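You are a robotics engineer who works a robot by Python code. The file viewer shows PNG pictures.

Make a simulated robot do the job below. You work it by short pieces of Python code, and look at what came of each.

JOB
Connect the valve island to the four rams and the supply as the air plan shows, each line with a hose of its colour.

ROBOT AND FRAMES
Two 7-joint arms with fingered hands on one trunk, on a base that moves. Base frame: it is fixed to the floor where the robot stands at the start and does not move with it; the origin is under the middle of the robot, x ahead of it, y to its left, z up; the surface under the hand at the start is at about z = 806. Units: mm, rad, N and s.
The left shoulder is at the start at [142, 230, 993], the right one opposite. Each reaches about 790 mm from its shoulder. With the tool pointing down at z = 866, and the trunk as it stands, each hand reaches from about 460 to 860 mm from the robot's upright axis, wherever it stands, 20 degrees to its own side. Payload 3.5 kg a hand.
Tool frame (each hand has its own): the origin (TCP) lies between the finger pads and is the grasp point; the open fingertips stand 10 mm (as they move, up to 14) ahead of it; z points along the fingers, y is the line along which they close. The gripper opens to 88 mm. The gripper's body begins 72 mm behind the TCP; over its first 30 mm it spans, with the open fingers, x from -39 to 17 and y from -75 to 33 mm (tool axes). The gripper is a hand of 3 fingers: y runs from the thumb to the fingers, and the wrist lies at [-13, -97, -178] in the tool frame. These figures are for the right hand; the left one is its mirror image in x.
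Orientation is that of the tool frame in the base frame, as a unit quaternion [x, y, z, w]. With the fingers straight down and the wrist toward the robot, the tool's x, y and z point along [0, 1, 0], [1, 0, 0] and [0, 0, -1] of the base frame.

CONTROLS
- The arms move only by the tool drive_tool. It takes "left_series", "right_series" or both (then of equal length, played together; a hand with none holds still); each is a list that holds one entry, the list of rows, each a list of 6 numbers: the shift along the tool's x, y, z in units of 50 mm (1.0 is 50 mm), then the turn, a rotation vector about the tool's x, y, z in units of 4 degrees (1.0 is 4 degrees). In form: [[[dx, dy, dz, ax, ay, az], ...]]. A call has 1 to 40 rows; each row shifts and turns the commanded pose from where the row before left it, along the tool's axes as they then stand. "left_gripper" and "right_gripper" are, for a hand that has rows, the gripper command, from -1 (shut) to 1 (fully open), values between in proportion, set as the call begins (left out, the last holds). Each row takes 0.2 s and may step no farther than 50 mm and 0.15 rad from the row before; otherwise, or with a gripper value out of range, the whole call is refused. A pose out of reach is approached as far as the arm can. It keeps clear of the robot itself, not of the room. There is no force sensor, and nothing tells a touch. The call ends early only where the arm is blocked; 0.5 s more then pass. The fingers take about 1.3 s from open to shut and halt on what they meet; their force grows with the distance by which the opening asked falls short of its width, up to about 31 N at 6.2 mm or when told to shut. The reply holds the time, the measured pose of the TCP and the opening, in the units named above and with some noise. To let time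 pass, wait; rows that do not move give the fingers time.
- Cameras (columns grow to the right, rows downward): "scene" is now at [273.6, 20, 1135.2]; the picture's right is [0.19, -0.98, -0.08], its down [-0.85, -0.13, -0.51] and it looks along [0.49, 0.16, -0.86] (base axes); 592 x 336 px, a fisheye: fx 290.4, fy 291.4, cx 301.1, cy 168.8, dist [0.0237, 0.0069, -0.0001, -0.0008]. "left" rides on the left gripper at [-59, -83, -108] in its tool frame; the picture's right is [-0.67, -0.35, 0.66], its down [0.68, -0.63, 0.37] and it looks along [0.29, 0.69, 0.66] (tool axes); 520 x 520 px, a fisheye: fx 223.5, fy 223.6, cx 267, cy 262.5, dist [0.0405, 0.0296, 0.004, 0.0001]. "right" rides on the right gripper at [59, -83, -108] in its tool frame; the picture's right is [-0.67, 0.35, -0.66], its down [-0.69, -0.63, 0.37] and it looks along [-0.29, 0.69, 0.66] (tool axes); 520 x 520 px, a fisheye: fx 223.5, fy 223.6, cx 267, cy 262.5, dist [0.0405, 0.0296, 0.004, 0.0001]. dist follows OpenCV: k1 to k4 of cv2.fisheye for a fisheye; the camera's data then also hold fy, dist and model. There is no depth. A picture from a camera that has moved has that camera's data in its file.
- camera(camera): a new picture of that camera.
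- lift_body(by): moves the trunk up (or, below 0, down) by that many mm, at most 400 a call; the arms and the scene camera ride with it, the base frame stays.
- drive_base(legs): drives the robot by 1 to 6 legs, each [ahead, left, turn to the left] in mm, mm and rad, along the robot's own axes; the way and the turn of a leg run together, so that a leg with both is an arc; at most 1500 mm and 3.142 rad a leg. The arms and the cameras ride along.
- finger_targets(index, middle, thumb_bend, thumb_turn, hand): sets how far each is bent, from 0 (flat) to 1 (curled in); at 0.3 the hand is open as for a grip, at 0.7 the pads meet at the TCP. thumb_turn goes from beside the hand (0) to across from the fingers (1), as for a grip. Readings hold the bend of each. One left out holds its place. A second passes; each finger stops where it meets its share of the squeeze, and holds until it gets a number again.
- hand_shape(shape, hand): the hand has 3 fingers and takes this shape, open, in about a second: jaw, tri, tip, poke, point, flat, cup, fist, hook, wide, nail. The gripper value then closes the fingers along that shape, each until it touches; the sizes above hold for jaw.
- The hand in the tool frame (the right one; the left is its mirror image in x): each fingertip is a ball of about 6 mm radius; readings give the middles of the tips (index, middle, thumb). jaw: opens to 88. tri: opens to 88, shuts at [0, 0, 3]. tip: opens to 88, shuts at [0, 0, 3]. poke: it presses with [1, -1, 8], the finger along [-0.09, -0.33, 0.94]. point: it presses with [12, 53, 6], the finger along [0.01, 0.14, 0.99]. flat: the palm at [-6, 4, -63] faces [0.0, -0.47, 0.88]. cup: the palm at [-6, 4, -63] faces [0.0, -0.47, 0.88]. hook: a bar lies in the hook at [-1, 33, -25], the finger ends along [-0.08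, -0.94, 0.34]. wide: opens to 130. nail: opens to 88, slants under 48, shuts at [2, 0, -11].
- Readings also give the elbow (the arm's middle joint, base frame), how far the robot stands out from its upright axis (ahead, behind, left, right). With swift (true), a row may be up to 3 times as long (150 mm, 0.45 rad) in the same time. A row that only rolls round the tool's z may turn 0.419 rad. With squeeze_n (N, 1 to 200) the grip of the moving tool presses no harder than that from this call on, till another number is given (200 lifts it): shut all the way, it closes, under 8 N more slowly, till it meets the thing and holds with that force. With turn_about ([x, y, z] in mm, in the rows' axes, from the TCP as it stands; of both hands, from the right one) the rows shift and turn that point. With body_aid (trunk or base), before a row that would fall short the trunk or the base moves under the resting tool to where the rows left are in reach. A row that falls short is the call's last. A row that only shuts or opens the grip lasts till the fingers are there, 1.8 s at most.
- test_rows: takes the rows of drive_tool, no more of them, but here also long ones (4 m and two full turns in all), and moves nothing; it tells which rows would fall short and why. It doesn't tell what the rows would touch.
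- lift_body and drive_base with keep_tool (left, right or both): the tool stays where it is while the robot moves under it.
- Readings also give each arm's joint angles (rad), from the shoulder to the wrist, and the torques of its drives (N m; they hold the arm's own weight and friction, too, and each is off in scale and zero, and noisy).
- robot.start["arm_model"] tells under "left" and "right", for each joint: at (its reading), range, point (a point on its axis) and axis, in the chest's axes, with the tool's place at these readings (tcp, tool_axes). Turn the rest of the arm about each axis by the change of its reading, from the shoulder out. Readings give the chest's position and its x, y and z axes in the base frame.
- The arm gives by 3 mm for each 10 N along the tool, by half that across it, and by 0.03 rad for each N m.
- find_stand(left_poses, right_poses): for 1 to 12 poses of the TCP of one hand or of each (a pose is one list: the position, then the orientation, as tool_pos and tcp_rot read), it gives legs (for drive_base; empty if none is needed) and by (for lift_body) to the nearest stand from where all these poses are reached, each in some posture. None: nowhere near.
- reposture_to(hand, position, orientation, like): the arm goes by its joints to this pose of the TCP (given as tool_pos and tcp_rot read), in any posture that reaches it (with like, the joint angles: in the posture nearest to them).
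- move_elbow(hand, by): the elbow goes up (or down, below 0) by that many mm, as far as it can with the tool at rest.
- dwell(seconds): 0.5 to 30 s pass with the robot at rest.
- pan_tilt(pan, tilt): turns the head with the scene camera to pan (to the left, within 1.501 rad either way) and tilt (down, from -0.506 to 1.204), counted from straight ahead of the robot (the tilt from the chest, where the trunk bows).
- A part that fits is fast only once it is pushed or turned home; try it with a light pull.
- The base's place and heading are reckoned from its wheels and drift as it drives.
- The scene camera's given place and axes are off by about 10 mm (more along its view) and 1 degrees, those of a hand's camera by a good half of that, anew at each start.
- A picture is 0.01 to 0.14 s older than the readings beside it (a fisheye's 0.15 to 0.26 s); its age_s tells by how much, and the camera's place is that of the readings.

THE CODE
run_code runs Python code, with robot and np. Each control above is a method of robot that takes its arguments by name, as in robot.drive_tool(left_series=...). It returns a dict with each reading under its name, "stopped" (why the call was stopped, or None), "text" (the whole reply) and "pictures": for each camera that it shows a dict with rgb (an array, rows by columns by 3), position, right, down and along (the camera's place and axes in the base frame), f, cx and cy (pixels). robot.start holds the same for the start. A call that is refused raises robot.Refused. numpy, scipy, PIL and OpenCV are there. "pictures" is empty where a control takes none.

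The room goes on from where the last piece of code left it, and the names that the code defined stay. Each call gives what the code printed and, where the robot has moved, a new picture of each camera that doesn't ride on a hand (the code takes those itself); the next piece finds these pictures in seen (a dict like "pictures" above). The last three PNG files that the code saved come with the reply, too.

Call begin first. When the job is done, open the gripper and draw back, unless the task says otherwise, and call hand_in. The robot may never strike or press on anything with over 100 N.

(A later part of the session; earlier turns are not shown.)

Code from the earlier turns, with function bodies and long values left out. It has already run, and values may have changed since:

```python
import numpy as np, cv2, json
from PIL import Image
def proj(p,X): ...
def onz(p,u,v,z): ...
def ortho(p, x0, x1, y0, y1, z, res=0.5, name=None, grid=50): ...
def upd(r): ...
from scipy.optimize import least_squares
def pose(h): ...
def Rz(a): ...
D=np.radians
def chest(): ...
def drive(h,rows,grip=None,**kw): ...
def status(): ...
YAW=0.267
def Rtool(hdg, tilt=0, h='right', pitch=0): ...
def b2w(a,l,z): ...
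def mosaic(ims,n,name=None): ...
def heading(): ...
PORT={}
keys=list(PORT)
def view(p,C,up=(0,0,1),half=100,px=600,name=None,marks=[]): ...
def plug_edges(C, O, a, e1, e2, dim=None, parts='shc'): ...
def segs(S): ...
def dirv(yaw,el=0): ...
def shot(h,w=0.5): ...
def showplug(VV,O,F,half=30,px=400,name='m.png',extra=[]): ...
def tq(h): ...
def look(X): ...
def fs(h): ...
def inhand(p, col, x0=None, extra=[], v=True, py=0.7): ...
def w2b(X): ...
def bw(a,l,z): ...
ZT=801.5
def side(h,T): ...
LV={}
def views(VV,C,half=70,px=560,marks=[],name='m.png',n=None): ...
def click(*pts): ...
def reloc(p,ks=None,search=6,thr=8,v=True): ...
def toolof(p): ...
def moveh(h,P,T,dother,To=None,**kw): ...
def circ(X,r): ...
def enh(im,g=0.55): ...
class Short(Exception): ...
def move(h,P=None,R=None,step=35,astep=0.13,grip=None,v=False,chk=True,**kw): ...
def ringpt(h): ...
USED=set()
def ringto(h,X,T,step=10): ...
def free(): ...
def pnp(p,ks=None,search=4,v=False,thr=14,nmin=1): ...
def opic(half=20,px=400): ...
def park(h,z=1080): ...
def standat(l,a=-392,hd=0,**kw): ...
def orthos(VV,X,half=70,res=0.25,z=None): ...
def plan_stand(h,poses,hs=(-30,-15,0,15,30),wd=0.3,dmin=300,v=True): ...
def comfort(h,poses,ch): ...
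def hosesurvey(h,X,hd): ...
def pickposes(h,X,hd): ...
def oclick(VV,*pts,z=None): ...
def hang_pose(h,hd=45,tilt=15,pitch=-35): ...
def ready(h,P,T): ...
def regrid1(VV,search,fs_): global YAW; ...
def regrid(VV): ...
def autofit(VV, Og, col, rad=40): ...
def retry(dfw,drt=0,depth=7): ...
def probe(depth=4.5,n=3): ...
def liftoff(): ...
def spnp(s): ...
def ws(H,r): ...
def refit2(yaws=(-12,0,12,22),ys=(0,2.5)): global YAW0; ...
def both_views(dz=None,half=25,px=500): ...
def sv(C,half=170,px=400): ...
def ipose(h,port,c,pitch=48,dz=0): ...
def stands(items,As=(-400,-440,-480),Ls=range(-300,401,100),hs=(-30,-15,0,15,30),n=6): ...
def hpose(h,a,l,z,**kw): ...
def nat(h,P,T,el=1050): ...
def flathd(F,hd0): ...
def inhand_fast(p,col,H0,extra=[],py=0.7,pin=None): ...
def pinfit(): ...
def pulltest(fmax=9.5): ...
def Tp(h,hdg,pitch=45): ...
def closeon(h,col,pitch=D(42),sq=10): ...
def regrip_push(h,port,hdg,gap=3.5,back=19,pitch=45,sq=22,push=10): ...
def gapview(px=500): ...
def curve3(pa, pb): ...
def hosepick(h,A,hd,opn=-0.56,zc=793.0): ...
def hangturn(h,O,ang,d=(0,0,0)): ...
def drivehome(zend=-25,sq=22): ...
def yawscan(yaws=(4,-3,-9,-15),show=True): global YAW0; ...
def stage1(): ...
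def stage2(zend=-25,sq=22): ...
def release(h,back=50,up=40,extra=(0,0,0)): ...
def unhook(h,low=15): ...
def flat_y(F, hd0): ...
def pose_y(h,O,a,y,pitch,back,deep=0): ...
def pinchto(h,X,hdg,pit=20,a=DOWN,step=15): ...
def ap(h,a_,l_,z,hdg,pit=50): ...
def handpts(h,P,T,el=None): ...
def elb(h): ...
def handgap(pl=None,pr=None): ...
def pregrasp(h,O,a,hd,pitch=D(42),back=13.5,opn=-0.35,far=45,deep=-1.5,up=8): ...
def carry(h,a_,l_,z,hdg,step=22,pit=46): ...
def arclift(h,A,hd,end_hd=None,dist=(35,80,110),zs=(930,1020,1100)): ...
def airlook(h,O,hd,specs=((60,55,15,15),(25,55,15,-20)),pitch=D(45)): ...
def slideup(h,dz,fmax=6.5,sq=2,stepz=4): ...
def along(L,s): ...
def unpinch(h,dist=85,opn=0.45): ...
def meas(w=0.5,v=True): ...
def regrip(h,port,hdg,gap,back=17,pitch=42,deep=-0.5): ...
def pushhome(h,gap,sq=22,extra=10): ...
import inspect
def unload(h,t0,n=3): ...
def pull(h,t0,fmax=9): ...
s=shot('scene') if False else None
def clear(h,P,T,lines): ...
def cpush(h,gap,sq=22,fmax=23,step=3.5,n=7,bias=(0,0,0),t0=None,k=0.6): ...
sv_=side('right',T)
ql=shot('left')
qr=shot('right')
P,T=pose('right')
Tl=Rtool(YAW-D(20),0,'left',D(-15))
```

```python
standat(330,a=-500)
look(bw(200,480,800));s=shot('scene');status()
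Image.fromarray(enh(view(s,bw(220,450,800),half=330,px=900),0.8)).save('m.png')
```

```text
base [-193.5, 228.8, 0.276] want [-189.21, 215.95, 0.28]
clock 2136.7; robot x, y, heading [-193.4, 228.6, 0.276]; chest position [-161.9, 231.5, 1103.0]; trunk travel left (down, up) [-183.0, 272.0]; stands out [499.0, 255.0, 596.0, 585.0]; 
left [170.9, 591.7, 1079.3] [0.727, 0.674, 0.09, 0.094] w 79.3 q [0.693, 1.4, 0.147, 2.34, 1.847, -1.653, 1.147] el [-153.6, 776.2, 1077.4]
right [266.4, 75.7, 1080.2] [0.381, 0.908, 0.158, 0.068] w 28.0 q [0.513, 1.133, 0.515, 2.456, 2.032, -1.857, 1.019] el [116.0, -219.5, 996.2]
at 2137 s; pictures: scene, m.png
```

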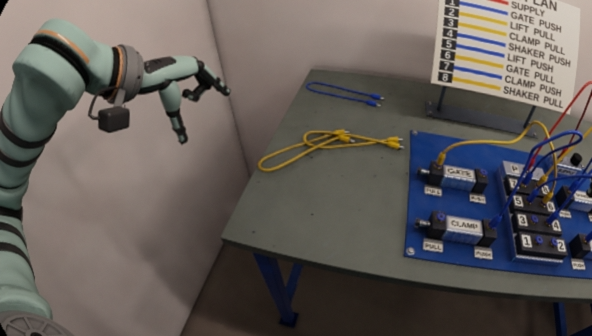

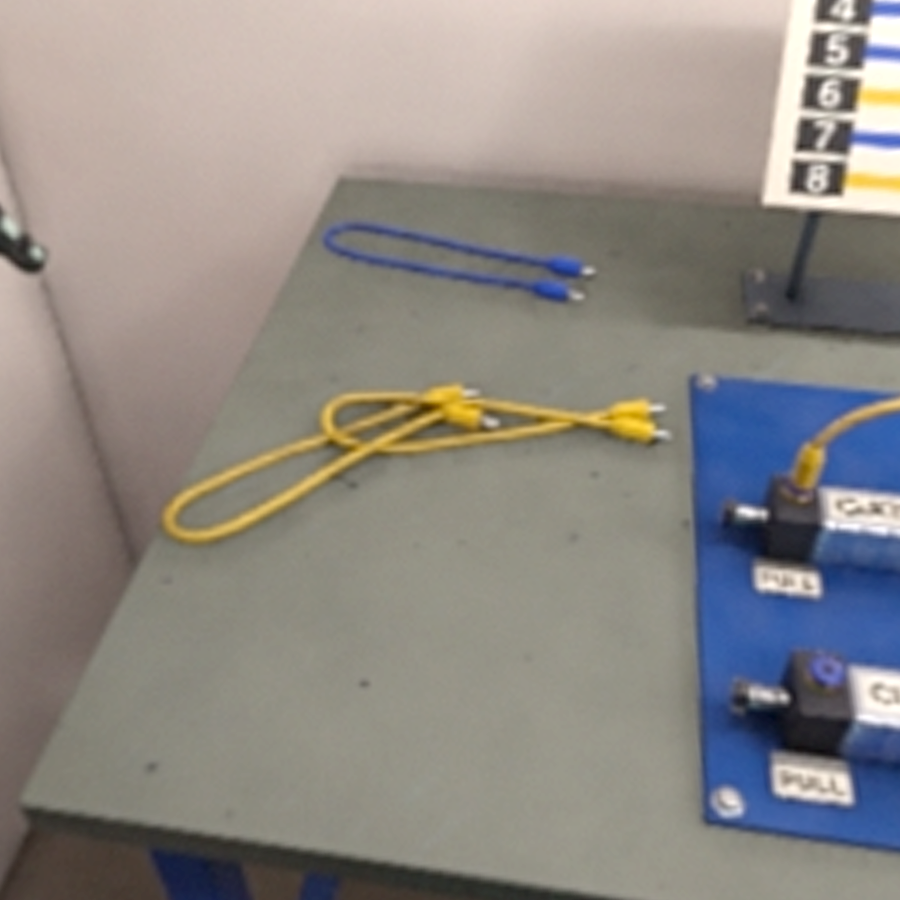

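```python
pts={'y2bend':(172,530),'y3bend':(325,420),'y2plug':(460,405),'y3plug':(635,420),'bbend':(328,240),'bplug':(560,280)}
W={}
for k,p in pts.items():
    W[k]=onz(s,*view.fr(*p),ZT+3);print(k,np.round(W[k]),np.round(w2b(W[k])))
X=bw(220,520,ZT)
for hd in(-20,-40,-60):
    h_=YAW+D(hd);print(hd,[comfort('left',[p],chest())[0] for p in pickposes('left',X,h_)],[comfort('left',[p],chest())[0] for p in pickposes('left',W['y2bend'],h_)])
```

```text
y2bend [315. 661. 804.] [107. 620.   0.]
y3bend [456. 625. 804.] [233. 547.   0.]
y2plug [515. 540. 804.] [266. 449.   0.]
y3plug [555. 414. 804.] [270. 317.   0.]
bbend [684. 755. 804.] [488. 609.   0.]
bplug [712. 532. 804.] [453. 387.   0.]
-20 [np.float64(0.7060956933764992), np.float64(1.5352321091657783)] [0, 0]
-40 [np.float64(1.9050906883513743), 99] [0, 0]
-60 [99, 99] [np.float64(0.04412165723315617), np.float64(0.20012368491630453)]
at 2137 s; pictures: none, as the robot has not moved
```

```python
P,T=pose('right');move('right',P+[0,0,110]-20*dirv(YAW),T)
standat(350,a=-425)
VV=[]
for X,hd,tilt in((bw(210,500,ZT+110),-10,0),(bw(200,520,ZT+80),-15,30)):
    T=Rtool(YAW+D(hd),D(tilt),'left',D(-10));ready('left',X+30*dirv(YAW),T);VV.append(shot('left'))
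views(VV,bw(220,500,ZT),half=170,px=900);status()
```

```text
base [-118.6, 247.9, 0.273] want [-122.55, 255.72, 0.28]
clock 2145.6; robot x, y, heading [-118.9, 247.8, 0.273]; chest position [-91.3, 256.6, 1108.9]; trunk travel left (down, up) [-187.0, 268.0]; stands out [703.0, 261.0, 469.0, 601.0]; 
left [459.8, 598.3, 882.0] [0.689, 0.672, -0.123, 0.243] w 79.3 q [0.89, 0.723, -0.342, 1.384, 1.555, -1.126, 0.515] el [53.4, 710.3, 952.4]
right [319.0, 98.3, 1190.2] [0.38, 0.909, 0.16, 0.067] w 28.0 q [0.749, 1.475, 0.506, 2.271, 2.311, -1.813, 1.093] el [189.6, -209.6, 1116.1]
at 2146 s; pictures: scene, m.png
```

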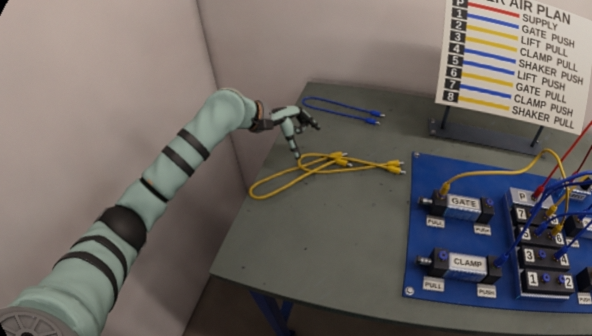

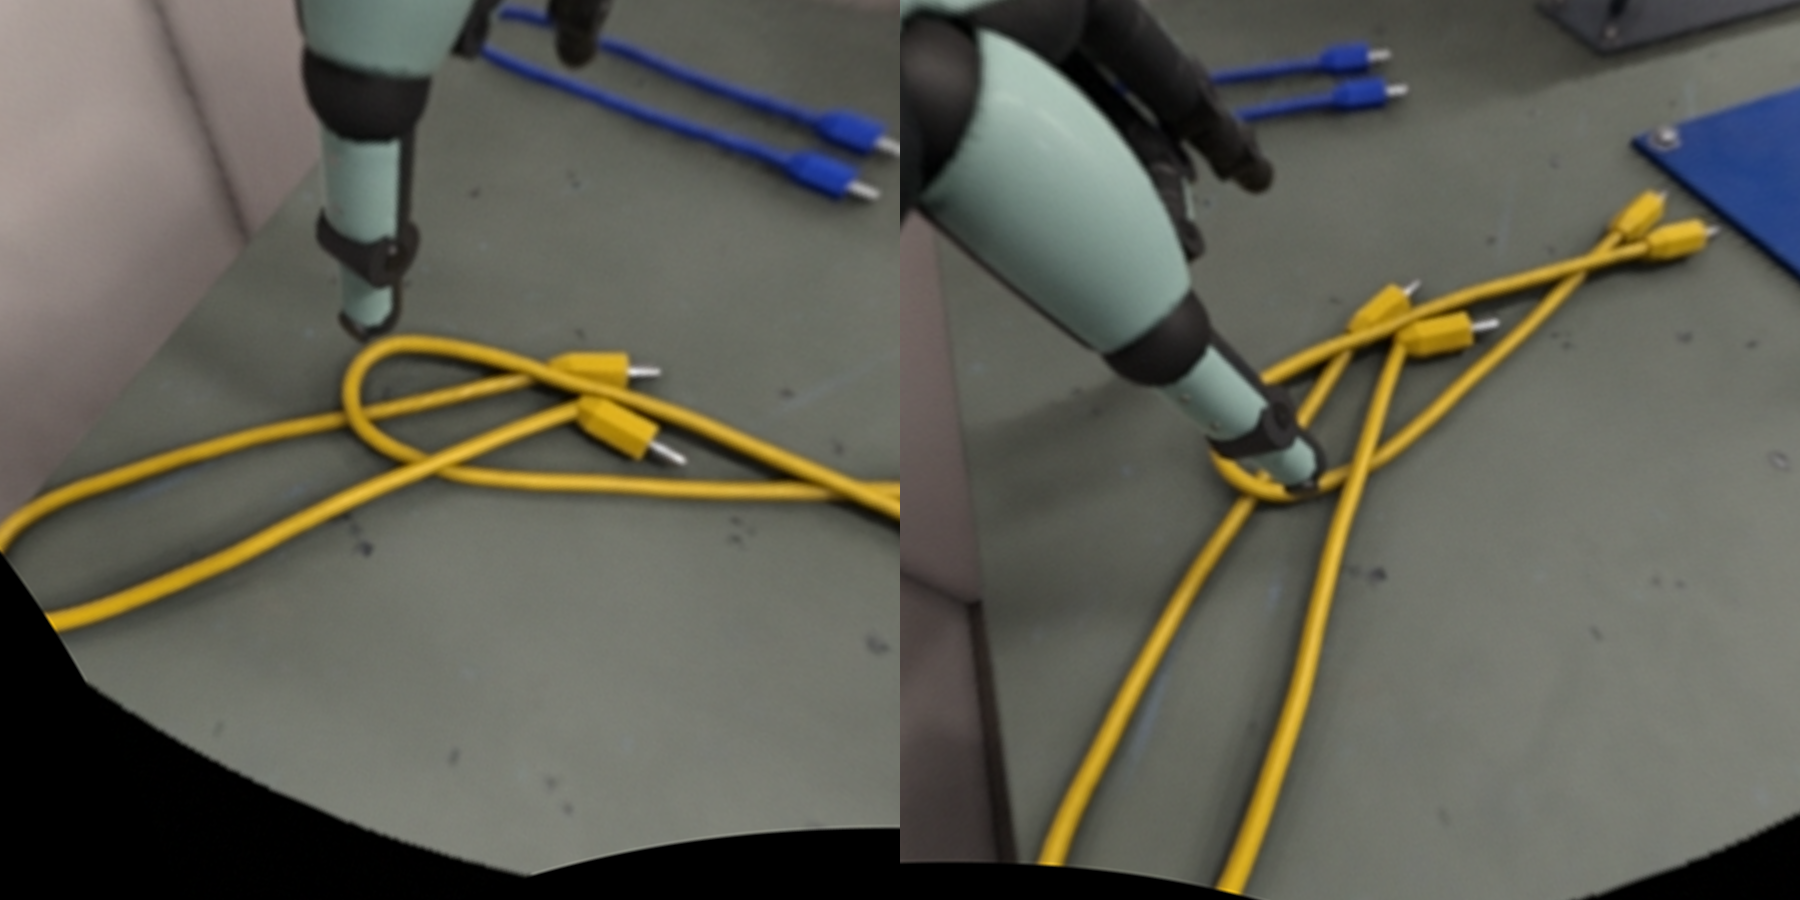

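```python
X=bw(245,535,ZT)
T=Rtool(YAW+D(-25),0,'left',D(-10));move('left',bw(290,520,ZT+75),T);VV.append(shot('left'))
ims=[ortho(q,X[0]-70,X[0]+70,X[1]-70,X[1]+70,ZT+3,0.22,grid=20) for q in VV];mosaic(ims,3,'m.png');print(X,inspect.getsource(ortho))
```

```text
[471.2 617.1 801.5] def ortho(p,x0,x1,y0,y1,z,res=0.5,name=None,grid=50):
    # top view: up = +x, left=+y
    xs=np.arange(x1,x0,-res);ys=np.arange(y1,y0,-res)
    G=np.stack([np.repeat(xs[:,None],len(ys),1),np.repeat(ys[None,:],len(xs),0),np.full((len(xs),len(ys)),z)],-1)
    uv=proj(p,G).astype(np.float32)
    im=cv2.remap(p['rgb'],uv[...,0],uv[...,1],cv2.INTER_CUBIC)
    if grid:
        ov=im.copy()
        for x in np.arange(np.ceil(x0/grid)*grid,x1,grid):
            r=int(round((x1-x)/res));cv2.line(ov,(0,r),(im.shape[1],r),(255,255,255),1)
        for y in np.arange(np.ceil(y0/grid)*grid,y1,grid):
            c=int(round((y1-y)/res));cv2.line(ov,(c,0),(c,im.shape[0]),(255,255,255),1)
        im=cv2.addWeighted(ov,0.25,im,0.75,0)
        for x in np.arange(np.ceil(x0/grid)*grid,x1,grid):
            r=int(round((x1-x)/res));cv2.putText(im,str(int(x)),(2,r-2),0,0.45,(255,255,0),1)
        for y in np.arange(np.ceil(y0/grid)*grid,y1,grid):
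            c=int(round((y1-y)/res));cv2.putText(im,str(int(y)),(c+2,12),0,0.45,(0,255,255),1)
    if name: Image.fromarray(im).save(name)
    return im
at 2148 s; pictures: scene, m.png
```

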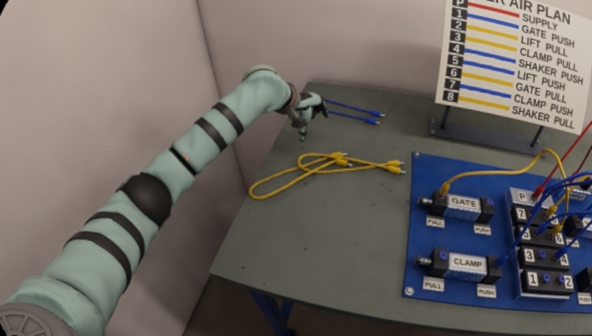

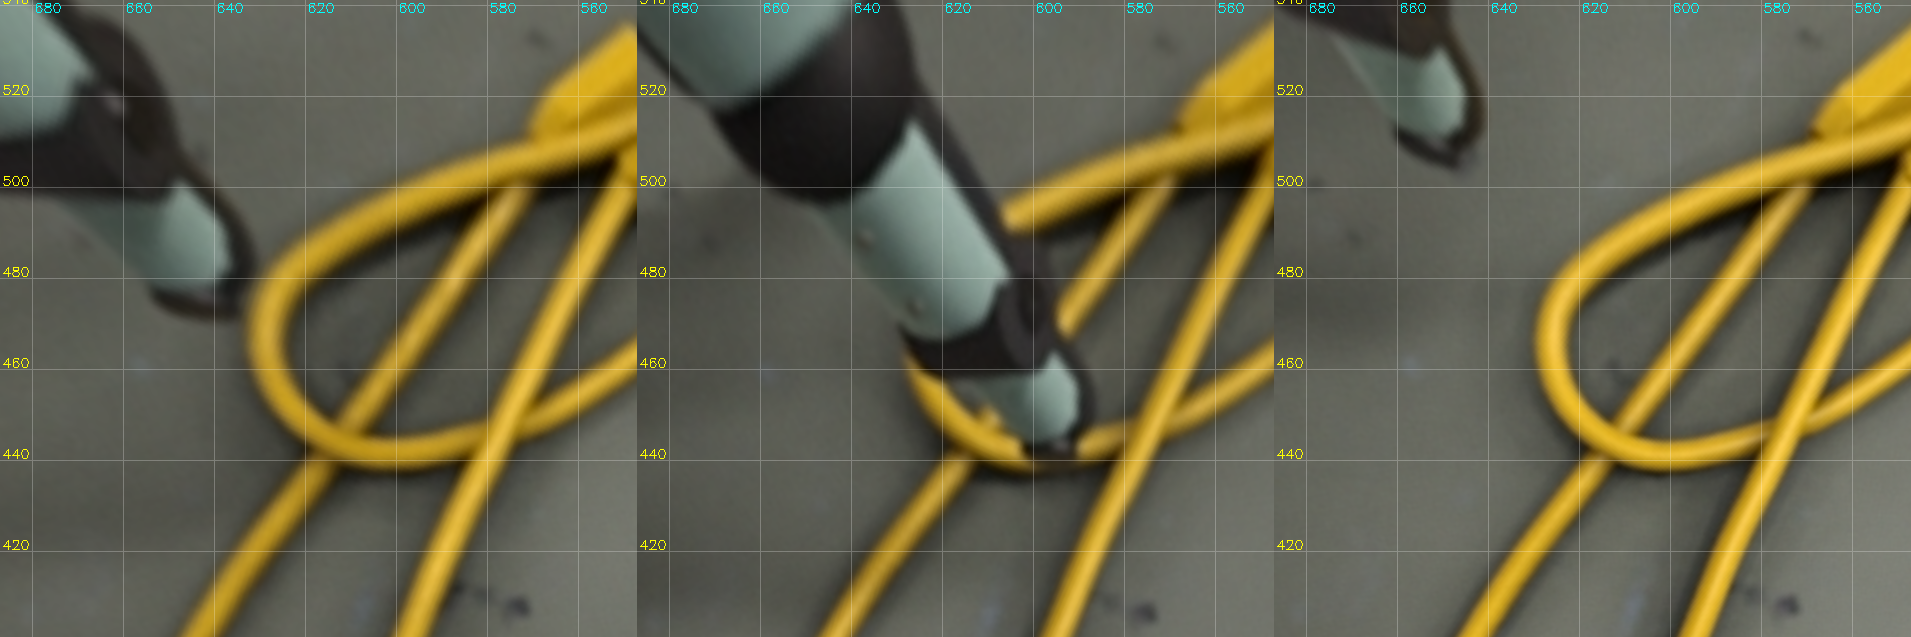

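```python
V2=[VV[0],VV[2]]
K=oclick(V2,(478,627),(477,623.5));K2=oclick([VV[0],VV[1],VV[2]],(443,612),(442,613),(443,612.5));K3=oclick(VV,(506,572),(507,568),(505,569))
A=onz(VV[2],*proj(VV[2],[486,613,ZT+3]),ZT+9);print(A)
hd=D(28);print([comfort('left',[p],chest())[0] for p in pickposes('left',A,hd)])
```

```text
oclick [471.  619.1 817.3] [0.1 0.1]
oclick [443.7 613.3 801.6] [0.3 0.2 0.1]
oclick [499.9 569.1 812.8] [0.4 0.1 0.3]
[482.8 611.4 810.5]
[np.float64(0.03380059556003817), np.float64(0.13346982306739247)]
at 2148 s; pictures: none, as the robot has not moved
```

```python
A=onz(VV[2],*proj(VV[2],[486,613,ZT+3]),ZT+11.5);print(A)
ims=hosepick('left',A,hd,opn=-0.53,zc=796);mosaic(ims,3,'m.png');
```

```text
[481.5 610.7 813. ]
down [  0.4  -1.5 798.7] F [ 3.6 -1.  -6.5]
left w 0.2 [0.78, 1.0, 0.5, 1.0] [[-3.0, -1.9, -11.5], [7.7, -0.7, -48.9], [-1.8, -14.2, -11.6]]
left w 0.2 [0.77, 1.0, 0.5, 1.0] [[-3.6, -0.3, -10.8], [7.7, -0.7, -48.9], [-0.8, -12.4, -11.9]]
at 2159 s; pictures: scene, m.png
```

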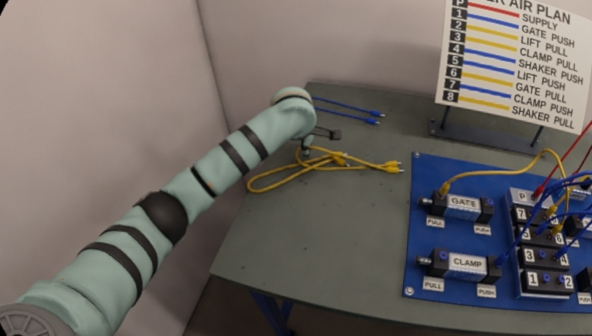

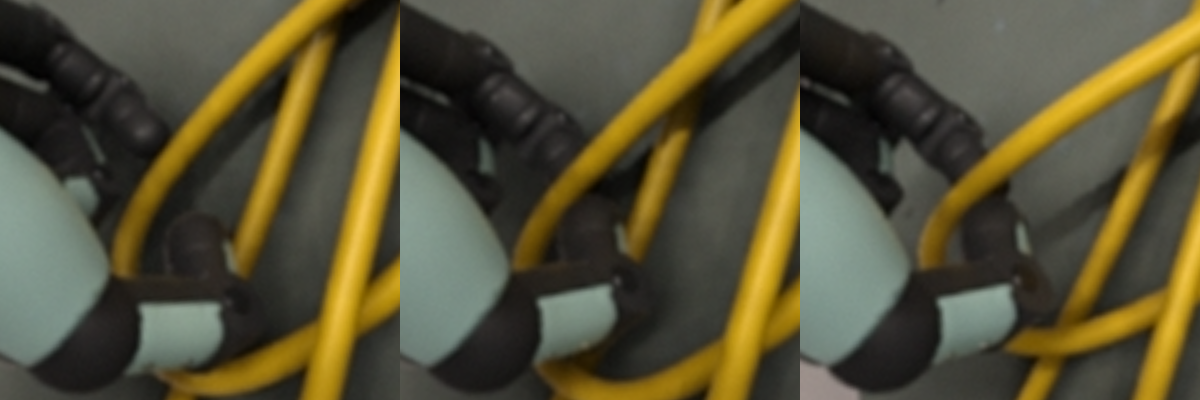

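```python
dv=dirv(D(-72));ims=[]
look(bw(220,430,850))
for d,z,f in((20,880,0.2),(55,950,0.45),(90,1010,0.7)):
    T=Rtool(hd,D(12*f),'left',D(-28*f));ringto('left',np.array([A[0],A[1],z])+d*dv,T,step=10);ims.append(sv(bw(210,450,870),half=220,px=600))
mosaic(ims,3,'m.png');fs('left')
```

```text
left w 0.2 [0.77, 1.0, 0.5, 1.0] [[-4.5, 0.3, -11.7], [7.7, -0.7, -48.9], [-0.5, -12.2, -12.6]]
at 2167 s; pictures: scene, m.png
```

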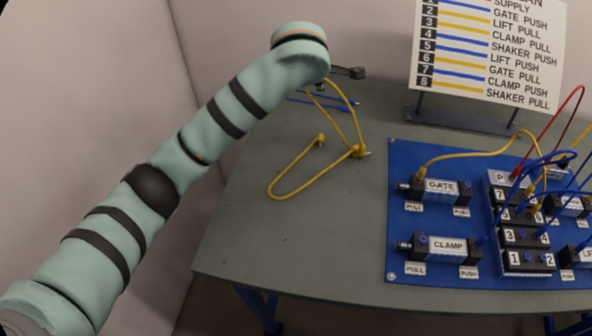

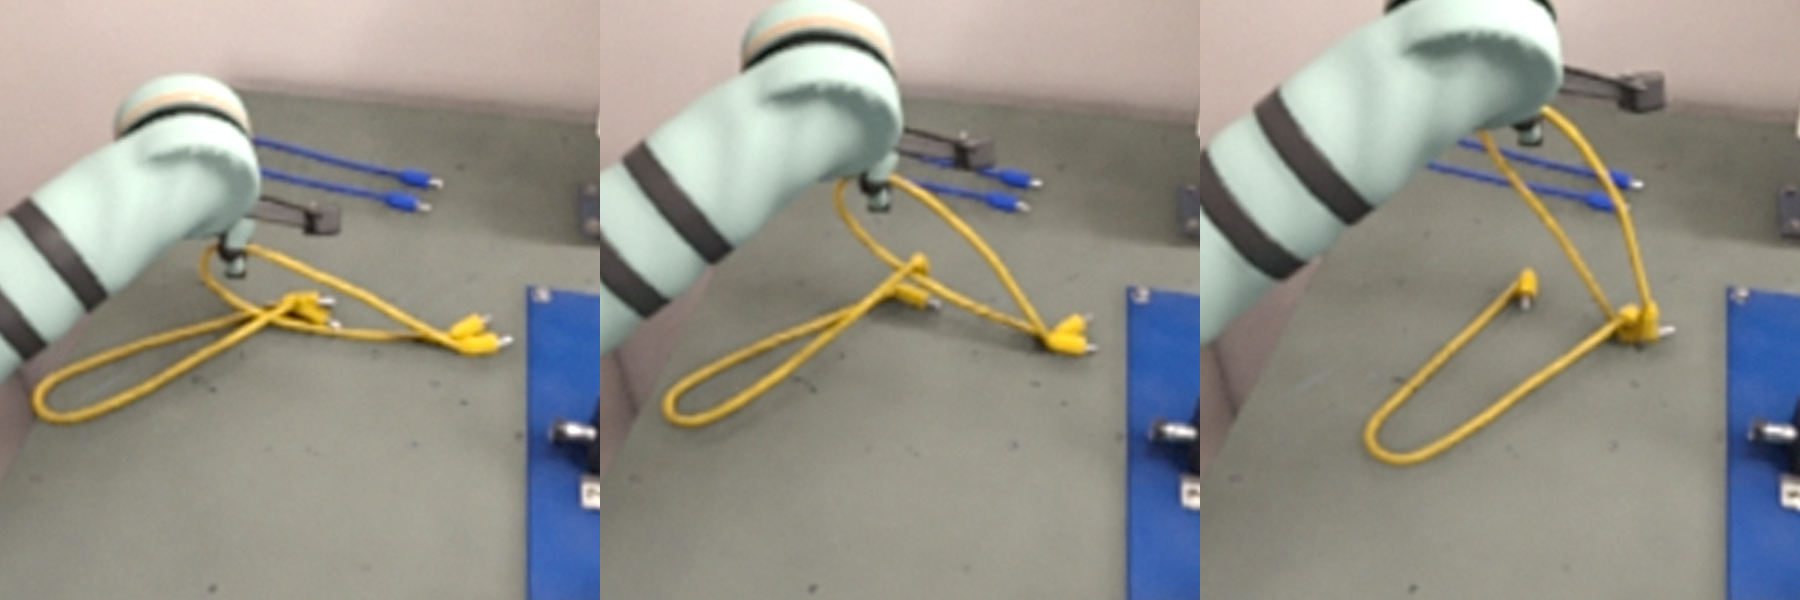

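```python
q0=shot('left');a=enh(view(q0,bw(265,380,830),half=90,px=600),0.8)
T=Rtool(hd,D(12),'left',D(-28));ringto('left',np.array([A[0],A[1],1060])+125*dv,T,step=8)
q1=shot('left');b=enh(view(q1,bw(265,390,840),half=90,px=600),0.8)
mosaic([a,b,sv(bw(230,420,870),half=160,px=600)],3,'m.png');
```

```text
at 2172 s; pictures: scene, m.png
```

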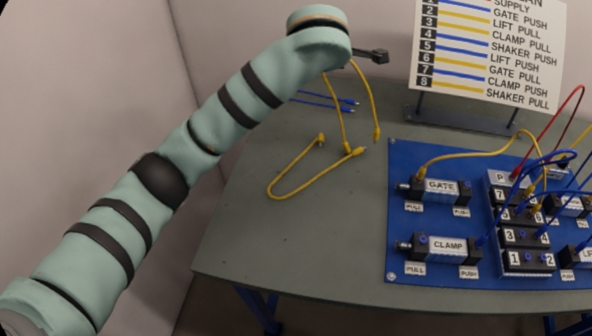

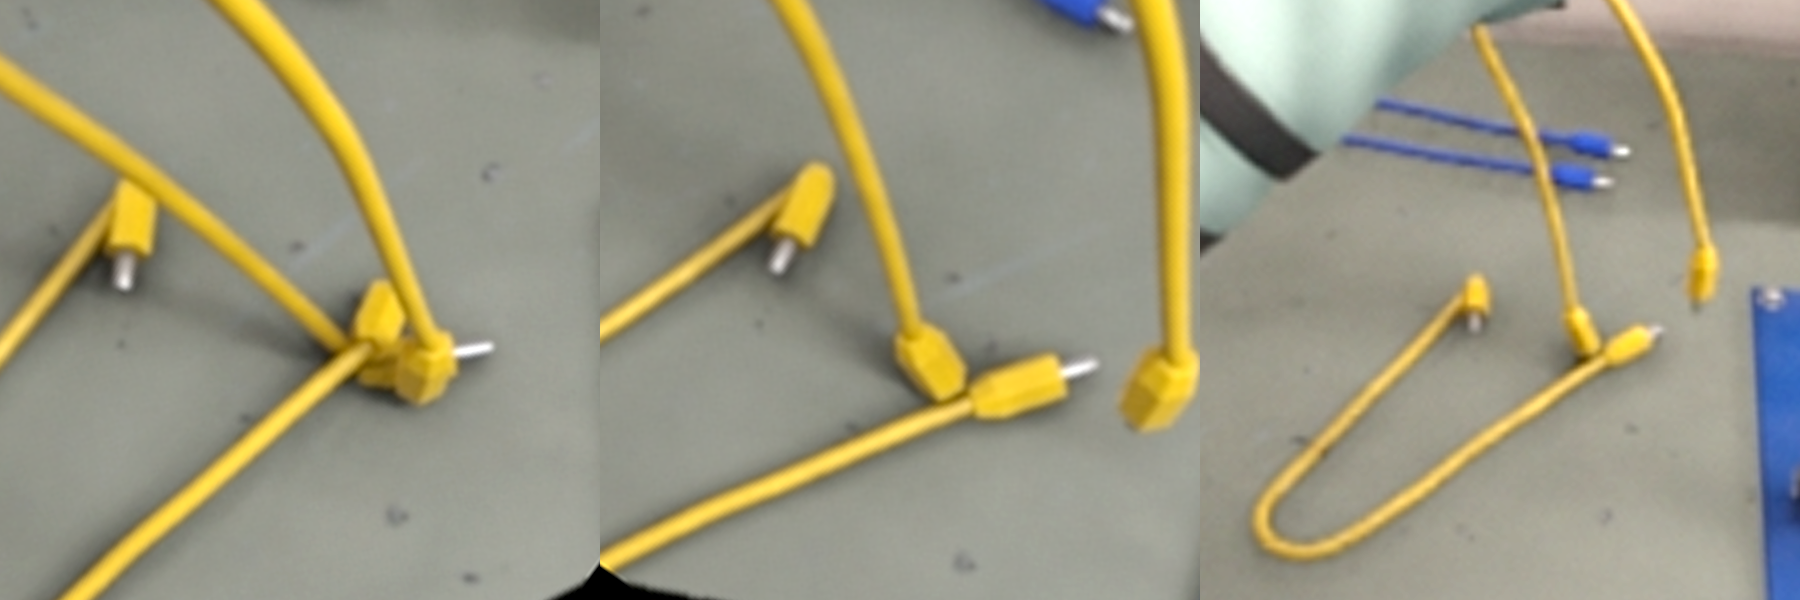

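```python
T=Rtool(hd,D(12),'left',D(-28));ringto('left',np.array([A[0],A[1],1140])+125*dv-30*dirv(YAW),T,step=12)
for c,hh in((180,40),(195,40)):
    print(c,hh);C=stands([('right',[ipose('right','CL',c),ipose('right','CL',c,dz=40)]),('left',[hpose('left',30,245,1110,hd=hh)])],As=(-520,-580),Ls=range(100,401,100),hs=(-15,0,15),n=4)
    print(handgap(pl=hpose('left',30,245,1110,hd=hh),pr=ipose('right','CL',c)))
Image.fromarray(sv(bw(230,420,950),half=220,px=600)).save('m.png')
```

```text
180 40
(0.0, -580, 200, 0, [0, 0])
(np.float64(0.004888462735796764), -580, 100, 0, [0.0, 0.0])
(np.float64(0.014492706383779976), -580, 300, 0, [0.01, 0.0])
(np.float64(0.026246327049998526), -520, 100, 0, [0.0, 0.03])
(105, np.int64(7), np.int64(1))
195 40
(0.0, -580, 100, 0, [0, 0])
(0.0, -580, 200, 0, [0, 0])
(np.float64(0.009924777904576172), -580, 300, 0, [0.01, 0.0])
(np.float64(0.025237432677111045), -580, 400, 0, [0.03, 0.0])
(112, np.int64(6), np.int64(1))
at 2175 s; pictures: scene, m.png
```

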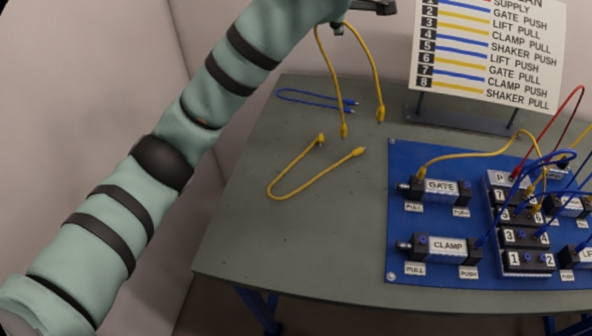

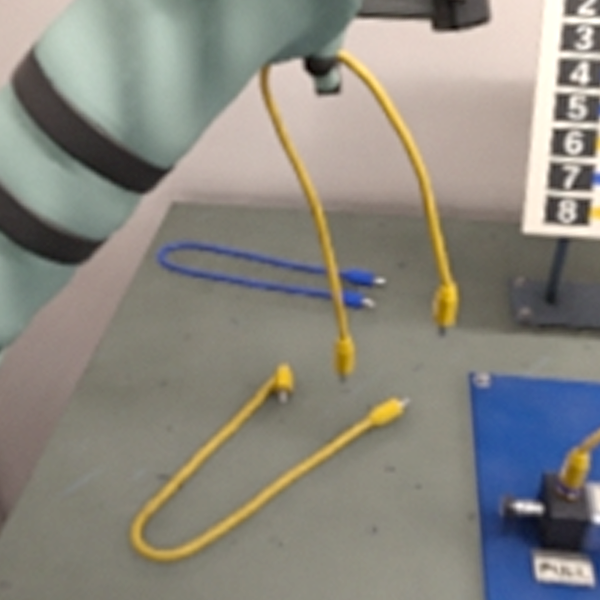

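```python
ringto('left',bw(120,420,1160),hang_pose('left',hd=25),step=15)
standat(190,a=-580)
print(w2b(ringpt('left')),ringpt('left')[2])
look(bw(0,230,920));upd(robot.dwell(seconds=3))
nat('right',*ap('right',-130,100,960,65,50))
qr=shot('right');ql=shot('left');regrid([qr,ql])
views([shot('scene'),qr,ql],bw(-35,260,930),half=170,px=600)
```

```text
base [-229.1, 60.9, 0.274] want [-227.82, 59.39, 0.28]
[-36.2 266.3   0. ] 1161.1583023947003
nat err 0.0004 [ 1.2  0.9 -0.8  2.5  1.2 -1.9  0.8]
right like [1.22, 0.92, -0.85, 2.46, 1.25, -1.85, 0.82] got [1.23, 0.929, -0.867, 2.48, 1.253, -1.861, 0.845] [228.8  97.2 974.5]
regrid [ -8.3   0.  -14. ] 3 res 0.48
regrid [-0.   0.2 -1.1] 3 res 0.27
at 2187 s; pictures: scene, m.png
```

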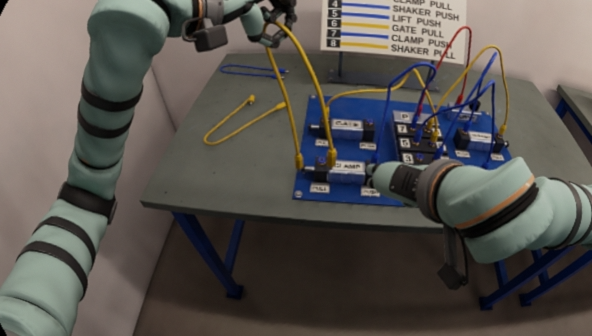

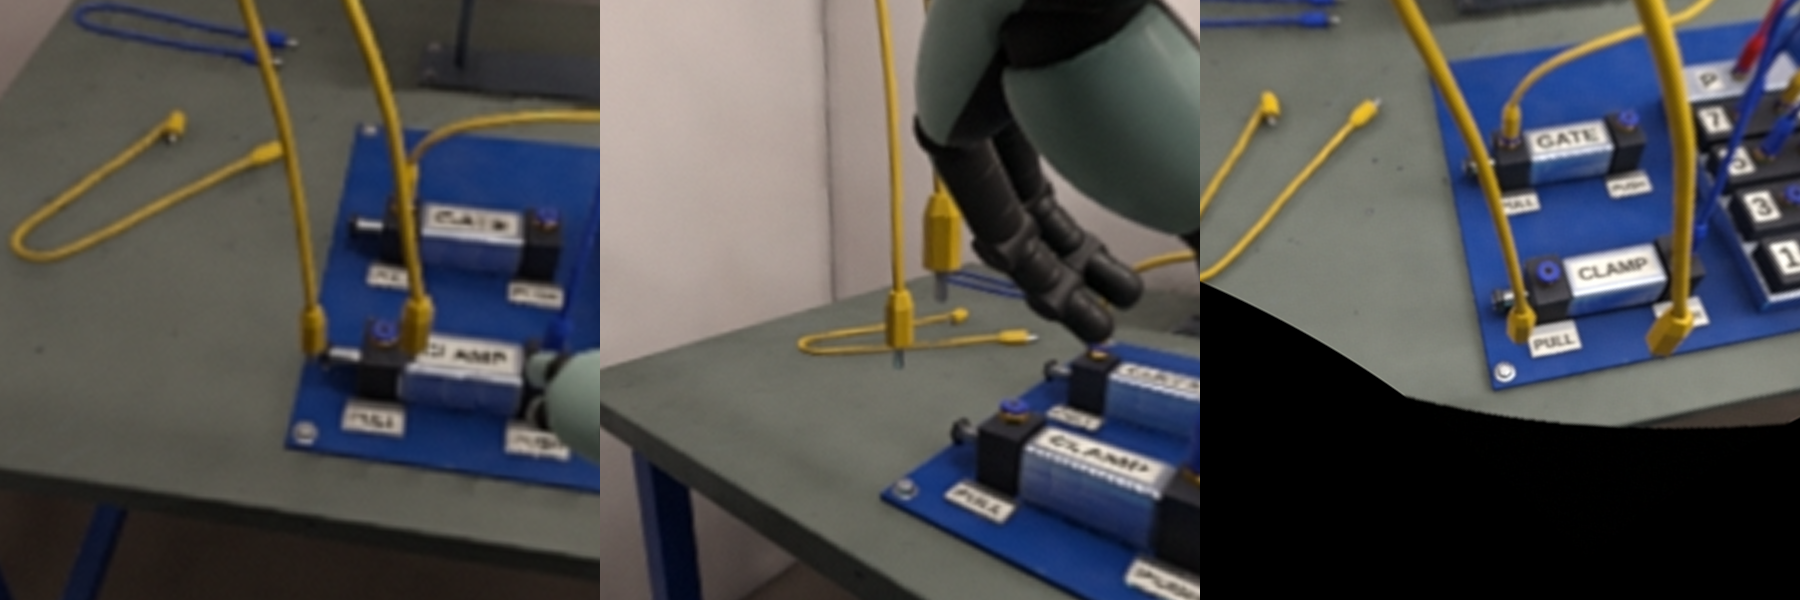

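```python
print(YAW)
A1=click((417,352),(941,270),(1665,352));A2=click((313,352),(900,347),(1520,340))
print(w2b(A1),A1[2],w2b(A2),A2[2],w2b(ringpt('left')))
```

```text
0.2269487724115581
click [239.5 198.9 965.3] [0.5 2.  1.9]
click [265.6 266.1 906.8] [0.7 1.9 1.8]
[-91.1 189.    0. ] 965.2668941671772 [-50.4 248.6   0. ] 906.8104192881872 [-35.8 264.3   0. ]
at 2187 s; pictures: none, as the robot has not moved
```

```python
mk=[circ(PORT[k],5) for k in keys]
print({k:np.round(v[2],1) for q in (qr,ql) for k,v in reloc(q,free(),search=5,thr=16,v=False).items()})
s=shot('scene')
views([qr,ql],bw(70,100,860),half=190,px=950,marks=mk)
```

```text
{'1': array([369.1,  33.9, 860.1]), '2': array([379.6,  -3.6, 860. ]), 'CL': array([343.1, 249.4, 857.8])}
at 2188 s; pictures: scene, m.png
```

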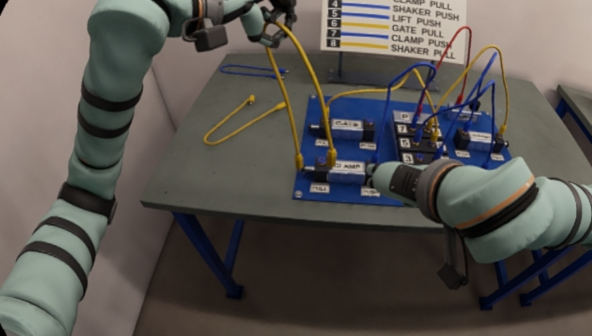

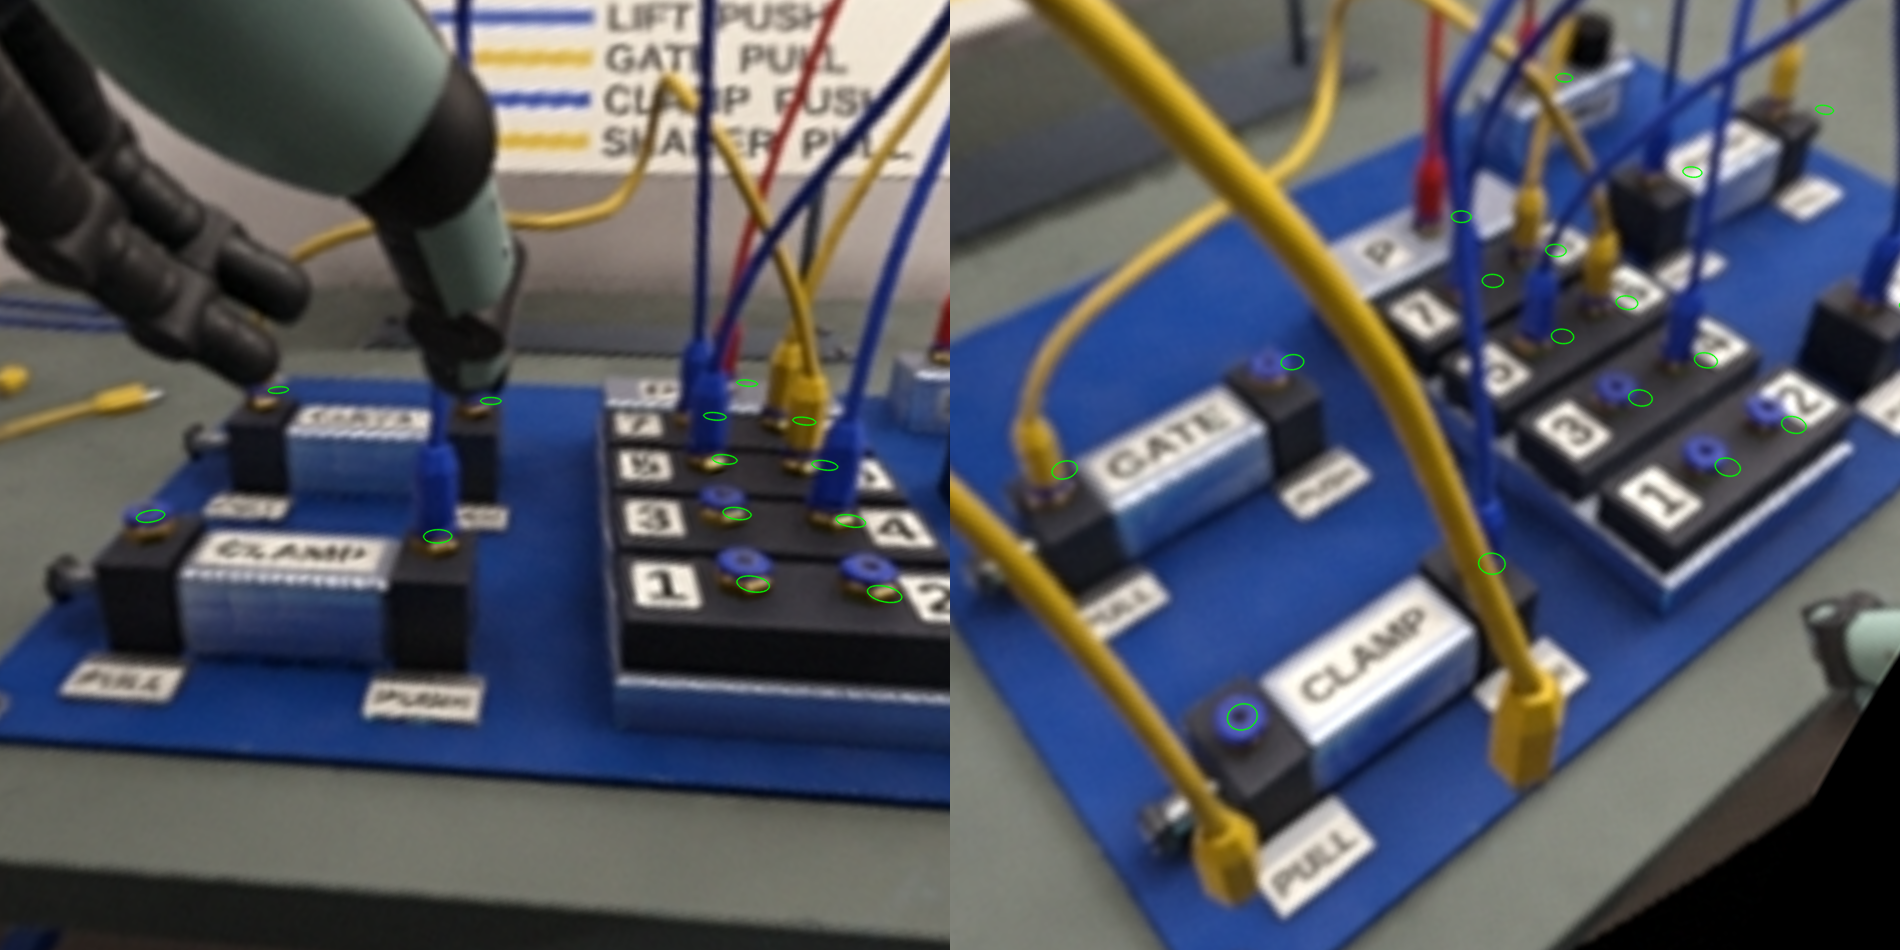

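```python
def mregrid(L):
    global YAW
    px=LV['px'];O_=[]
    for k,u,v in L:
        q,fr=LV[int(u//px)+LV['n']*int(v//px)];O_.append((q,k,fr(u%px,v%px)))
    c=np.mean([PORT[o[1]] for o in O_],0)
    def tf(x,X):return Rz(x[2]/300)@(X-c)+c+[x[0],x[1],0]
    s=least_squares(lambda x:np.ravel([proj(o[0],tf(x,PORT[o[1]]))-o[2] for o in O_]),np.zeros(3))
    for k in keys:PORT[k]=tf(s.x,PORT[k])
    YAW+=s.x[2]/300;print('mregrid',s.x,'res',np.round(np.abs(s.fun).max(),2),'YAW %.3f'%YAW)
mregrid([('1',745,561),('2',869,569),('3',721,494),('CL',148,513),('1',1705,451),('2',1767,408),('3',1615,386),('CL',1240,717),('GS',1268,361)])
regrid1([qr,ql],4,0.8);print(YAW)
print(w2b(A1),A1[2],w2b(A2),A2[2],w2b(ringpt('left')))
views([qr,ql],bw(70,100,860),half=190,px=700,marks=[circ(PORT[k],5) for k in keys])
```

```text
mregrid [ 8.7  4.6 16.2] res 1.09 YAW 0.281
regrid: too few
0.28099691614357875
[-93.1 193.5   0. ] 965.2668941671772 [-49.3 250.9   0. ] 906.8104192881872 [-33.7 265.9   0. ]
at 2188 s; pictures: m.png
```

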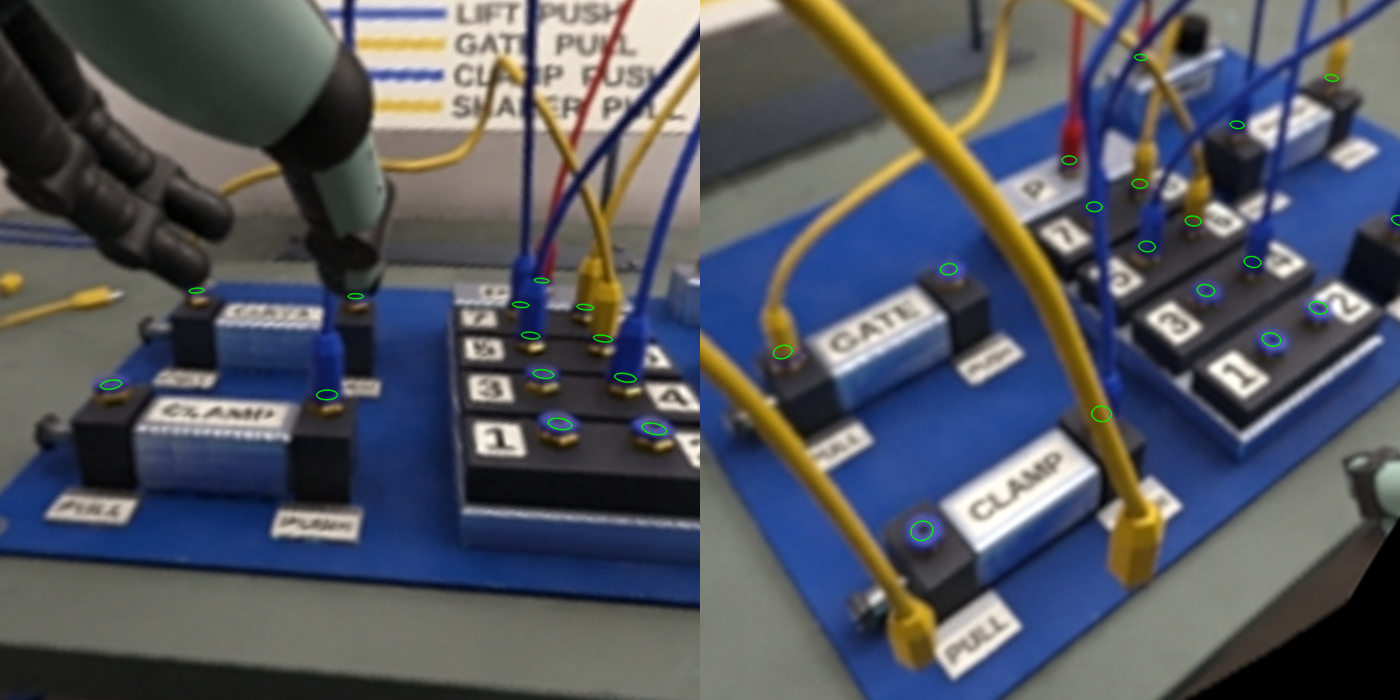

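```python
Pl,Tl=pose('left');d=bw(-5,290,1135)-ringpt('left');move('left',Pl+d,Tl,step=10);upd(robot.dwell(seconds=4))
Og=A1+d
VV=airlook('right',Og,YAW+D(62),specs=((75,35,12,15),(55,35,12,-25)))
O,F=autofit(VV,Og,'y',rad=20);print(w2b(O));showplug(VV,O,F);hd=flathd(F,YAW+D(62))
```

```text
coarse [264.4 234.  940.6] 2.35
fit3 [262.2 233.2 942.2] a [0.0, 0.01, -1.0] score 29.4
[-61.7 220.1   0. ]
flat heading 38
at 2198 s; pictures: scene, m.png
```

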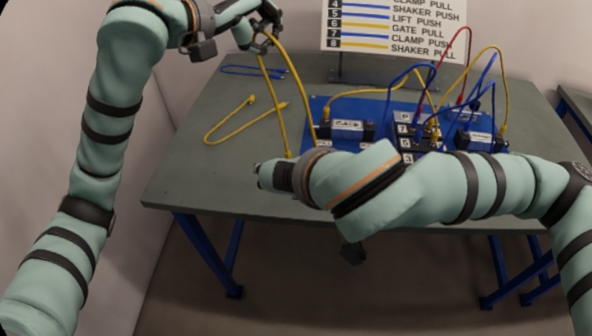

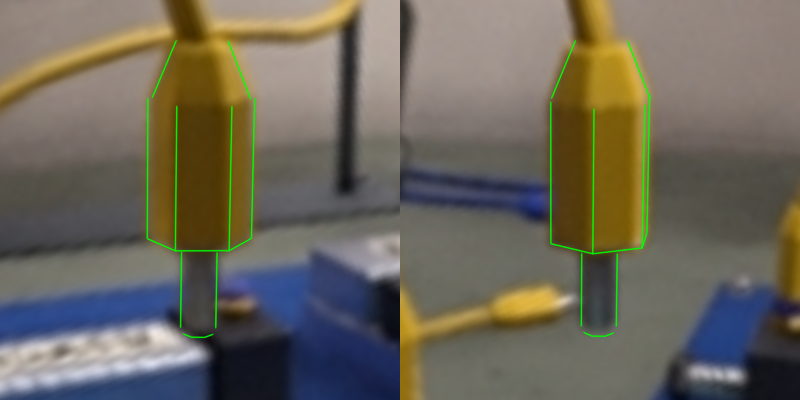

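```python
hd=YAW+D(98)
im=pregrasp('right',O,F[0],hd,pitch=D(40),back=14.0,deep=0.0)
q,Hh=closeon('right','y',pitch=D(40))
def inpic(q,Hh,px=400):
    P,T=toolof(q);return enh(view(q,P+T@Hh['O']+[0,0,5],half=28,px=px,marks=segs(plug_edges(q['position'],P+T@Hh['O'],*[T@f for f in Hh['F']]))),0.7)
mosaic([im,inpic(q,Hh)],2,'m.png');
```

```text
hand gap [139, 121]
grasp err [ 0.2 -0.4  0.6] n 1
right w 8.6 [0.67, 0.66, 0.65, 1.0] [[8.1, 7.6, 3.5], [-8.3, 9.3, 3.0], [-0.6, -11.8, 2.2]]
inhand along 11.6 up -0.4 y 0.1 pitch 36.8 yaw -1.0 roll 20 score 13.8 tip [24.5 -2.4 18.8] w 7.0
at 2204 s; pictures: scene, m.png
```

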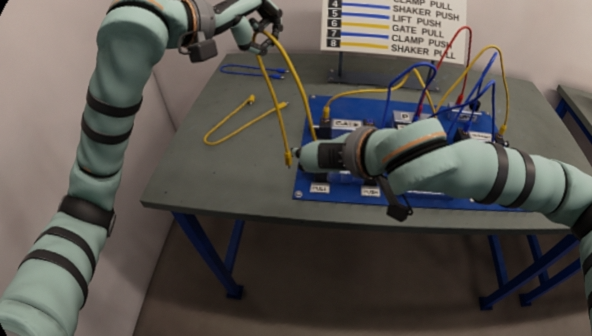

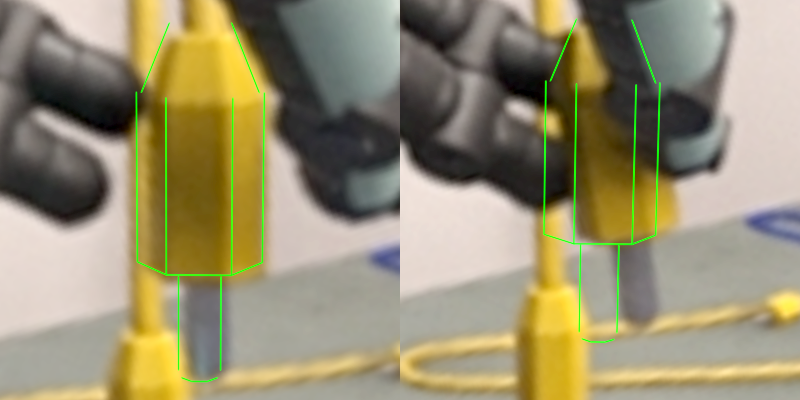

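```python
t0=tq('right');tl=tq('left')
Pn,Tn=ap('right',-40,215,905,78,50);d=bw(-5,270,1145)-ringpt('left')
moveh('right',Pn,Tn,d,step=8,astep=0.07);fs('right');fs('left')
upd(robot.dwell(seconds=1.5))
q=shot('right');Hh=inhand(q,'y',[10,-1,0,D(52)*15,0,0])
mosaic([inpic(q,Hh,600),sv(bw(-20,240,1000),half=200,px=600)],2,'m.png');
```

```text
right w 0.0 [0.71, 0.71, 0.7, 1.0] [[7.0, -1.0, 2.6], [-7.7, 1.7, 3.4], [-1.3, -3.2, 2.3]]
left w 0.2 [0.78, 1.0, 0.5, 1.0] [[-4.2, -1.4, -11.9], [7.7, -0.7, -48.9], [-1.2, -11.7, -12.3]]
inhand along 6.3 up 1.4 y 0.0 pitch 50.3 yaw -0.4 roll 48 score 2.3 tip [17.6 -1.  17. ] w 0.0
at 2211 s; pictures: scene, m.png
```

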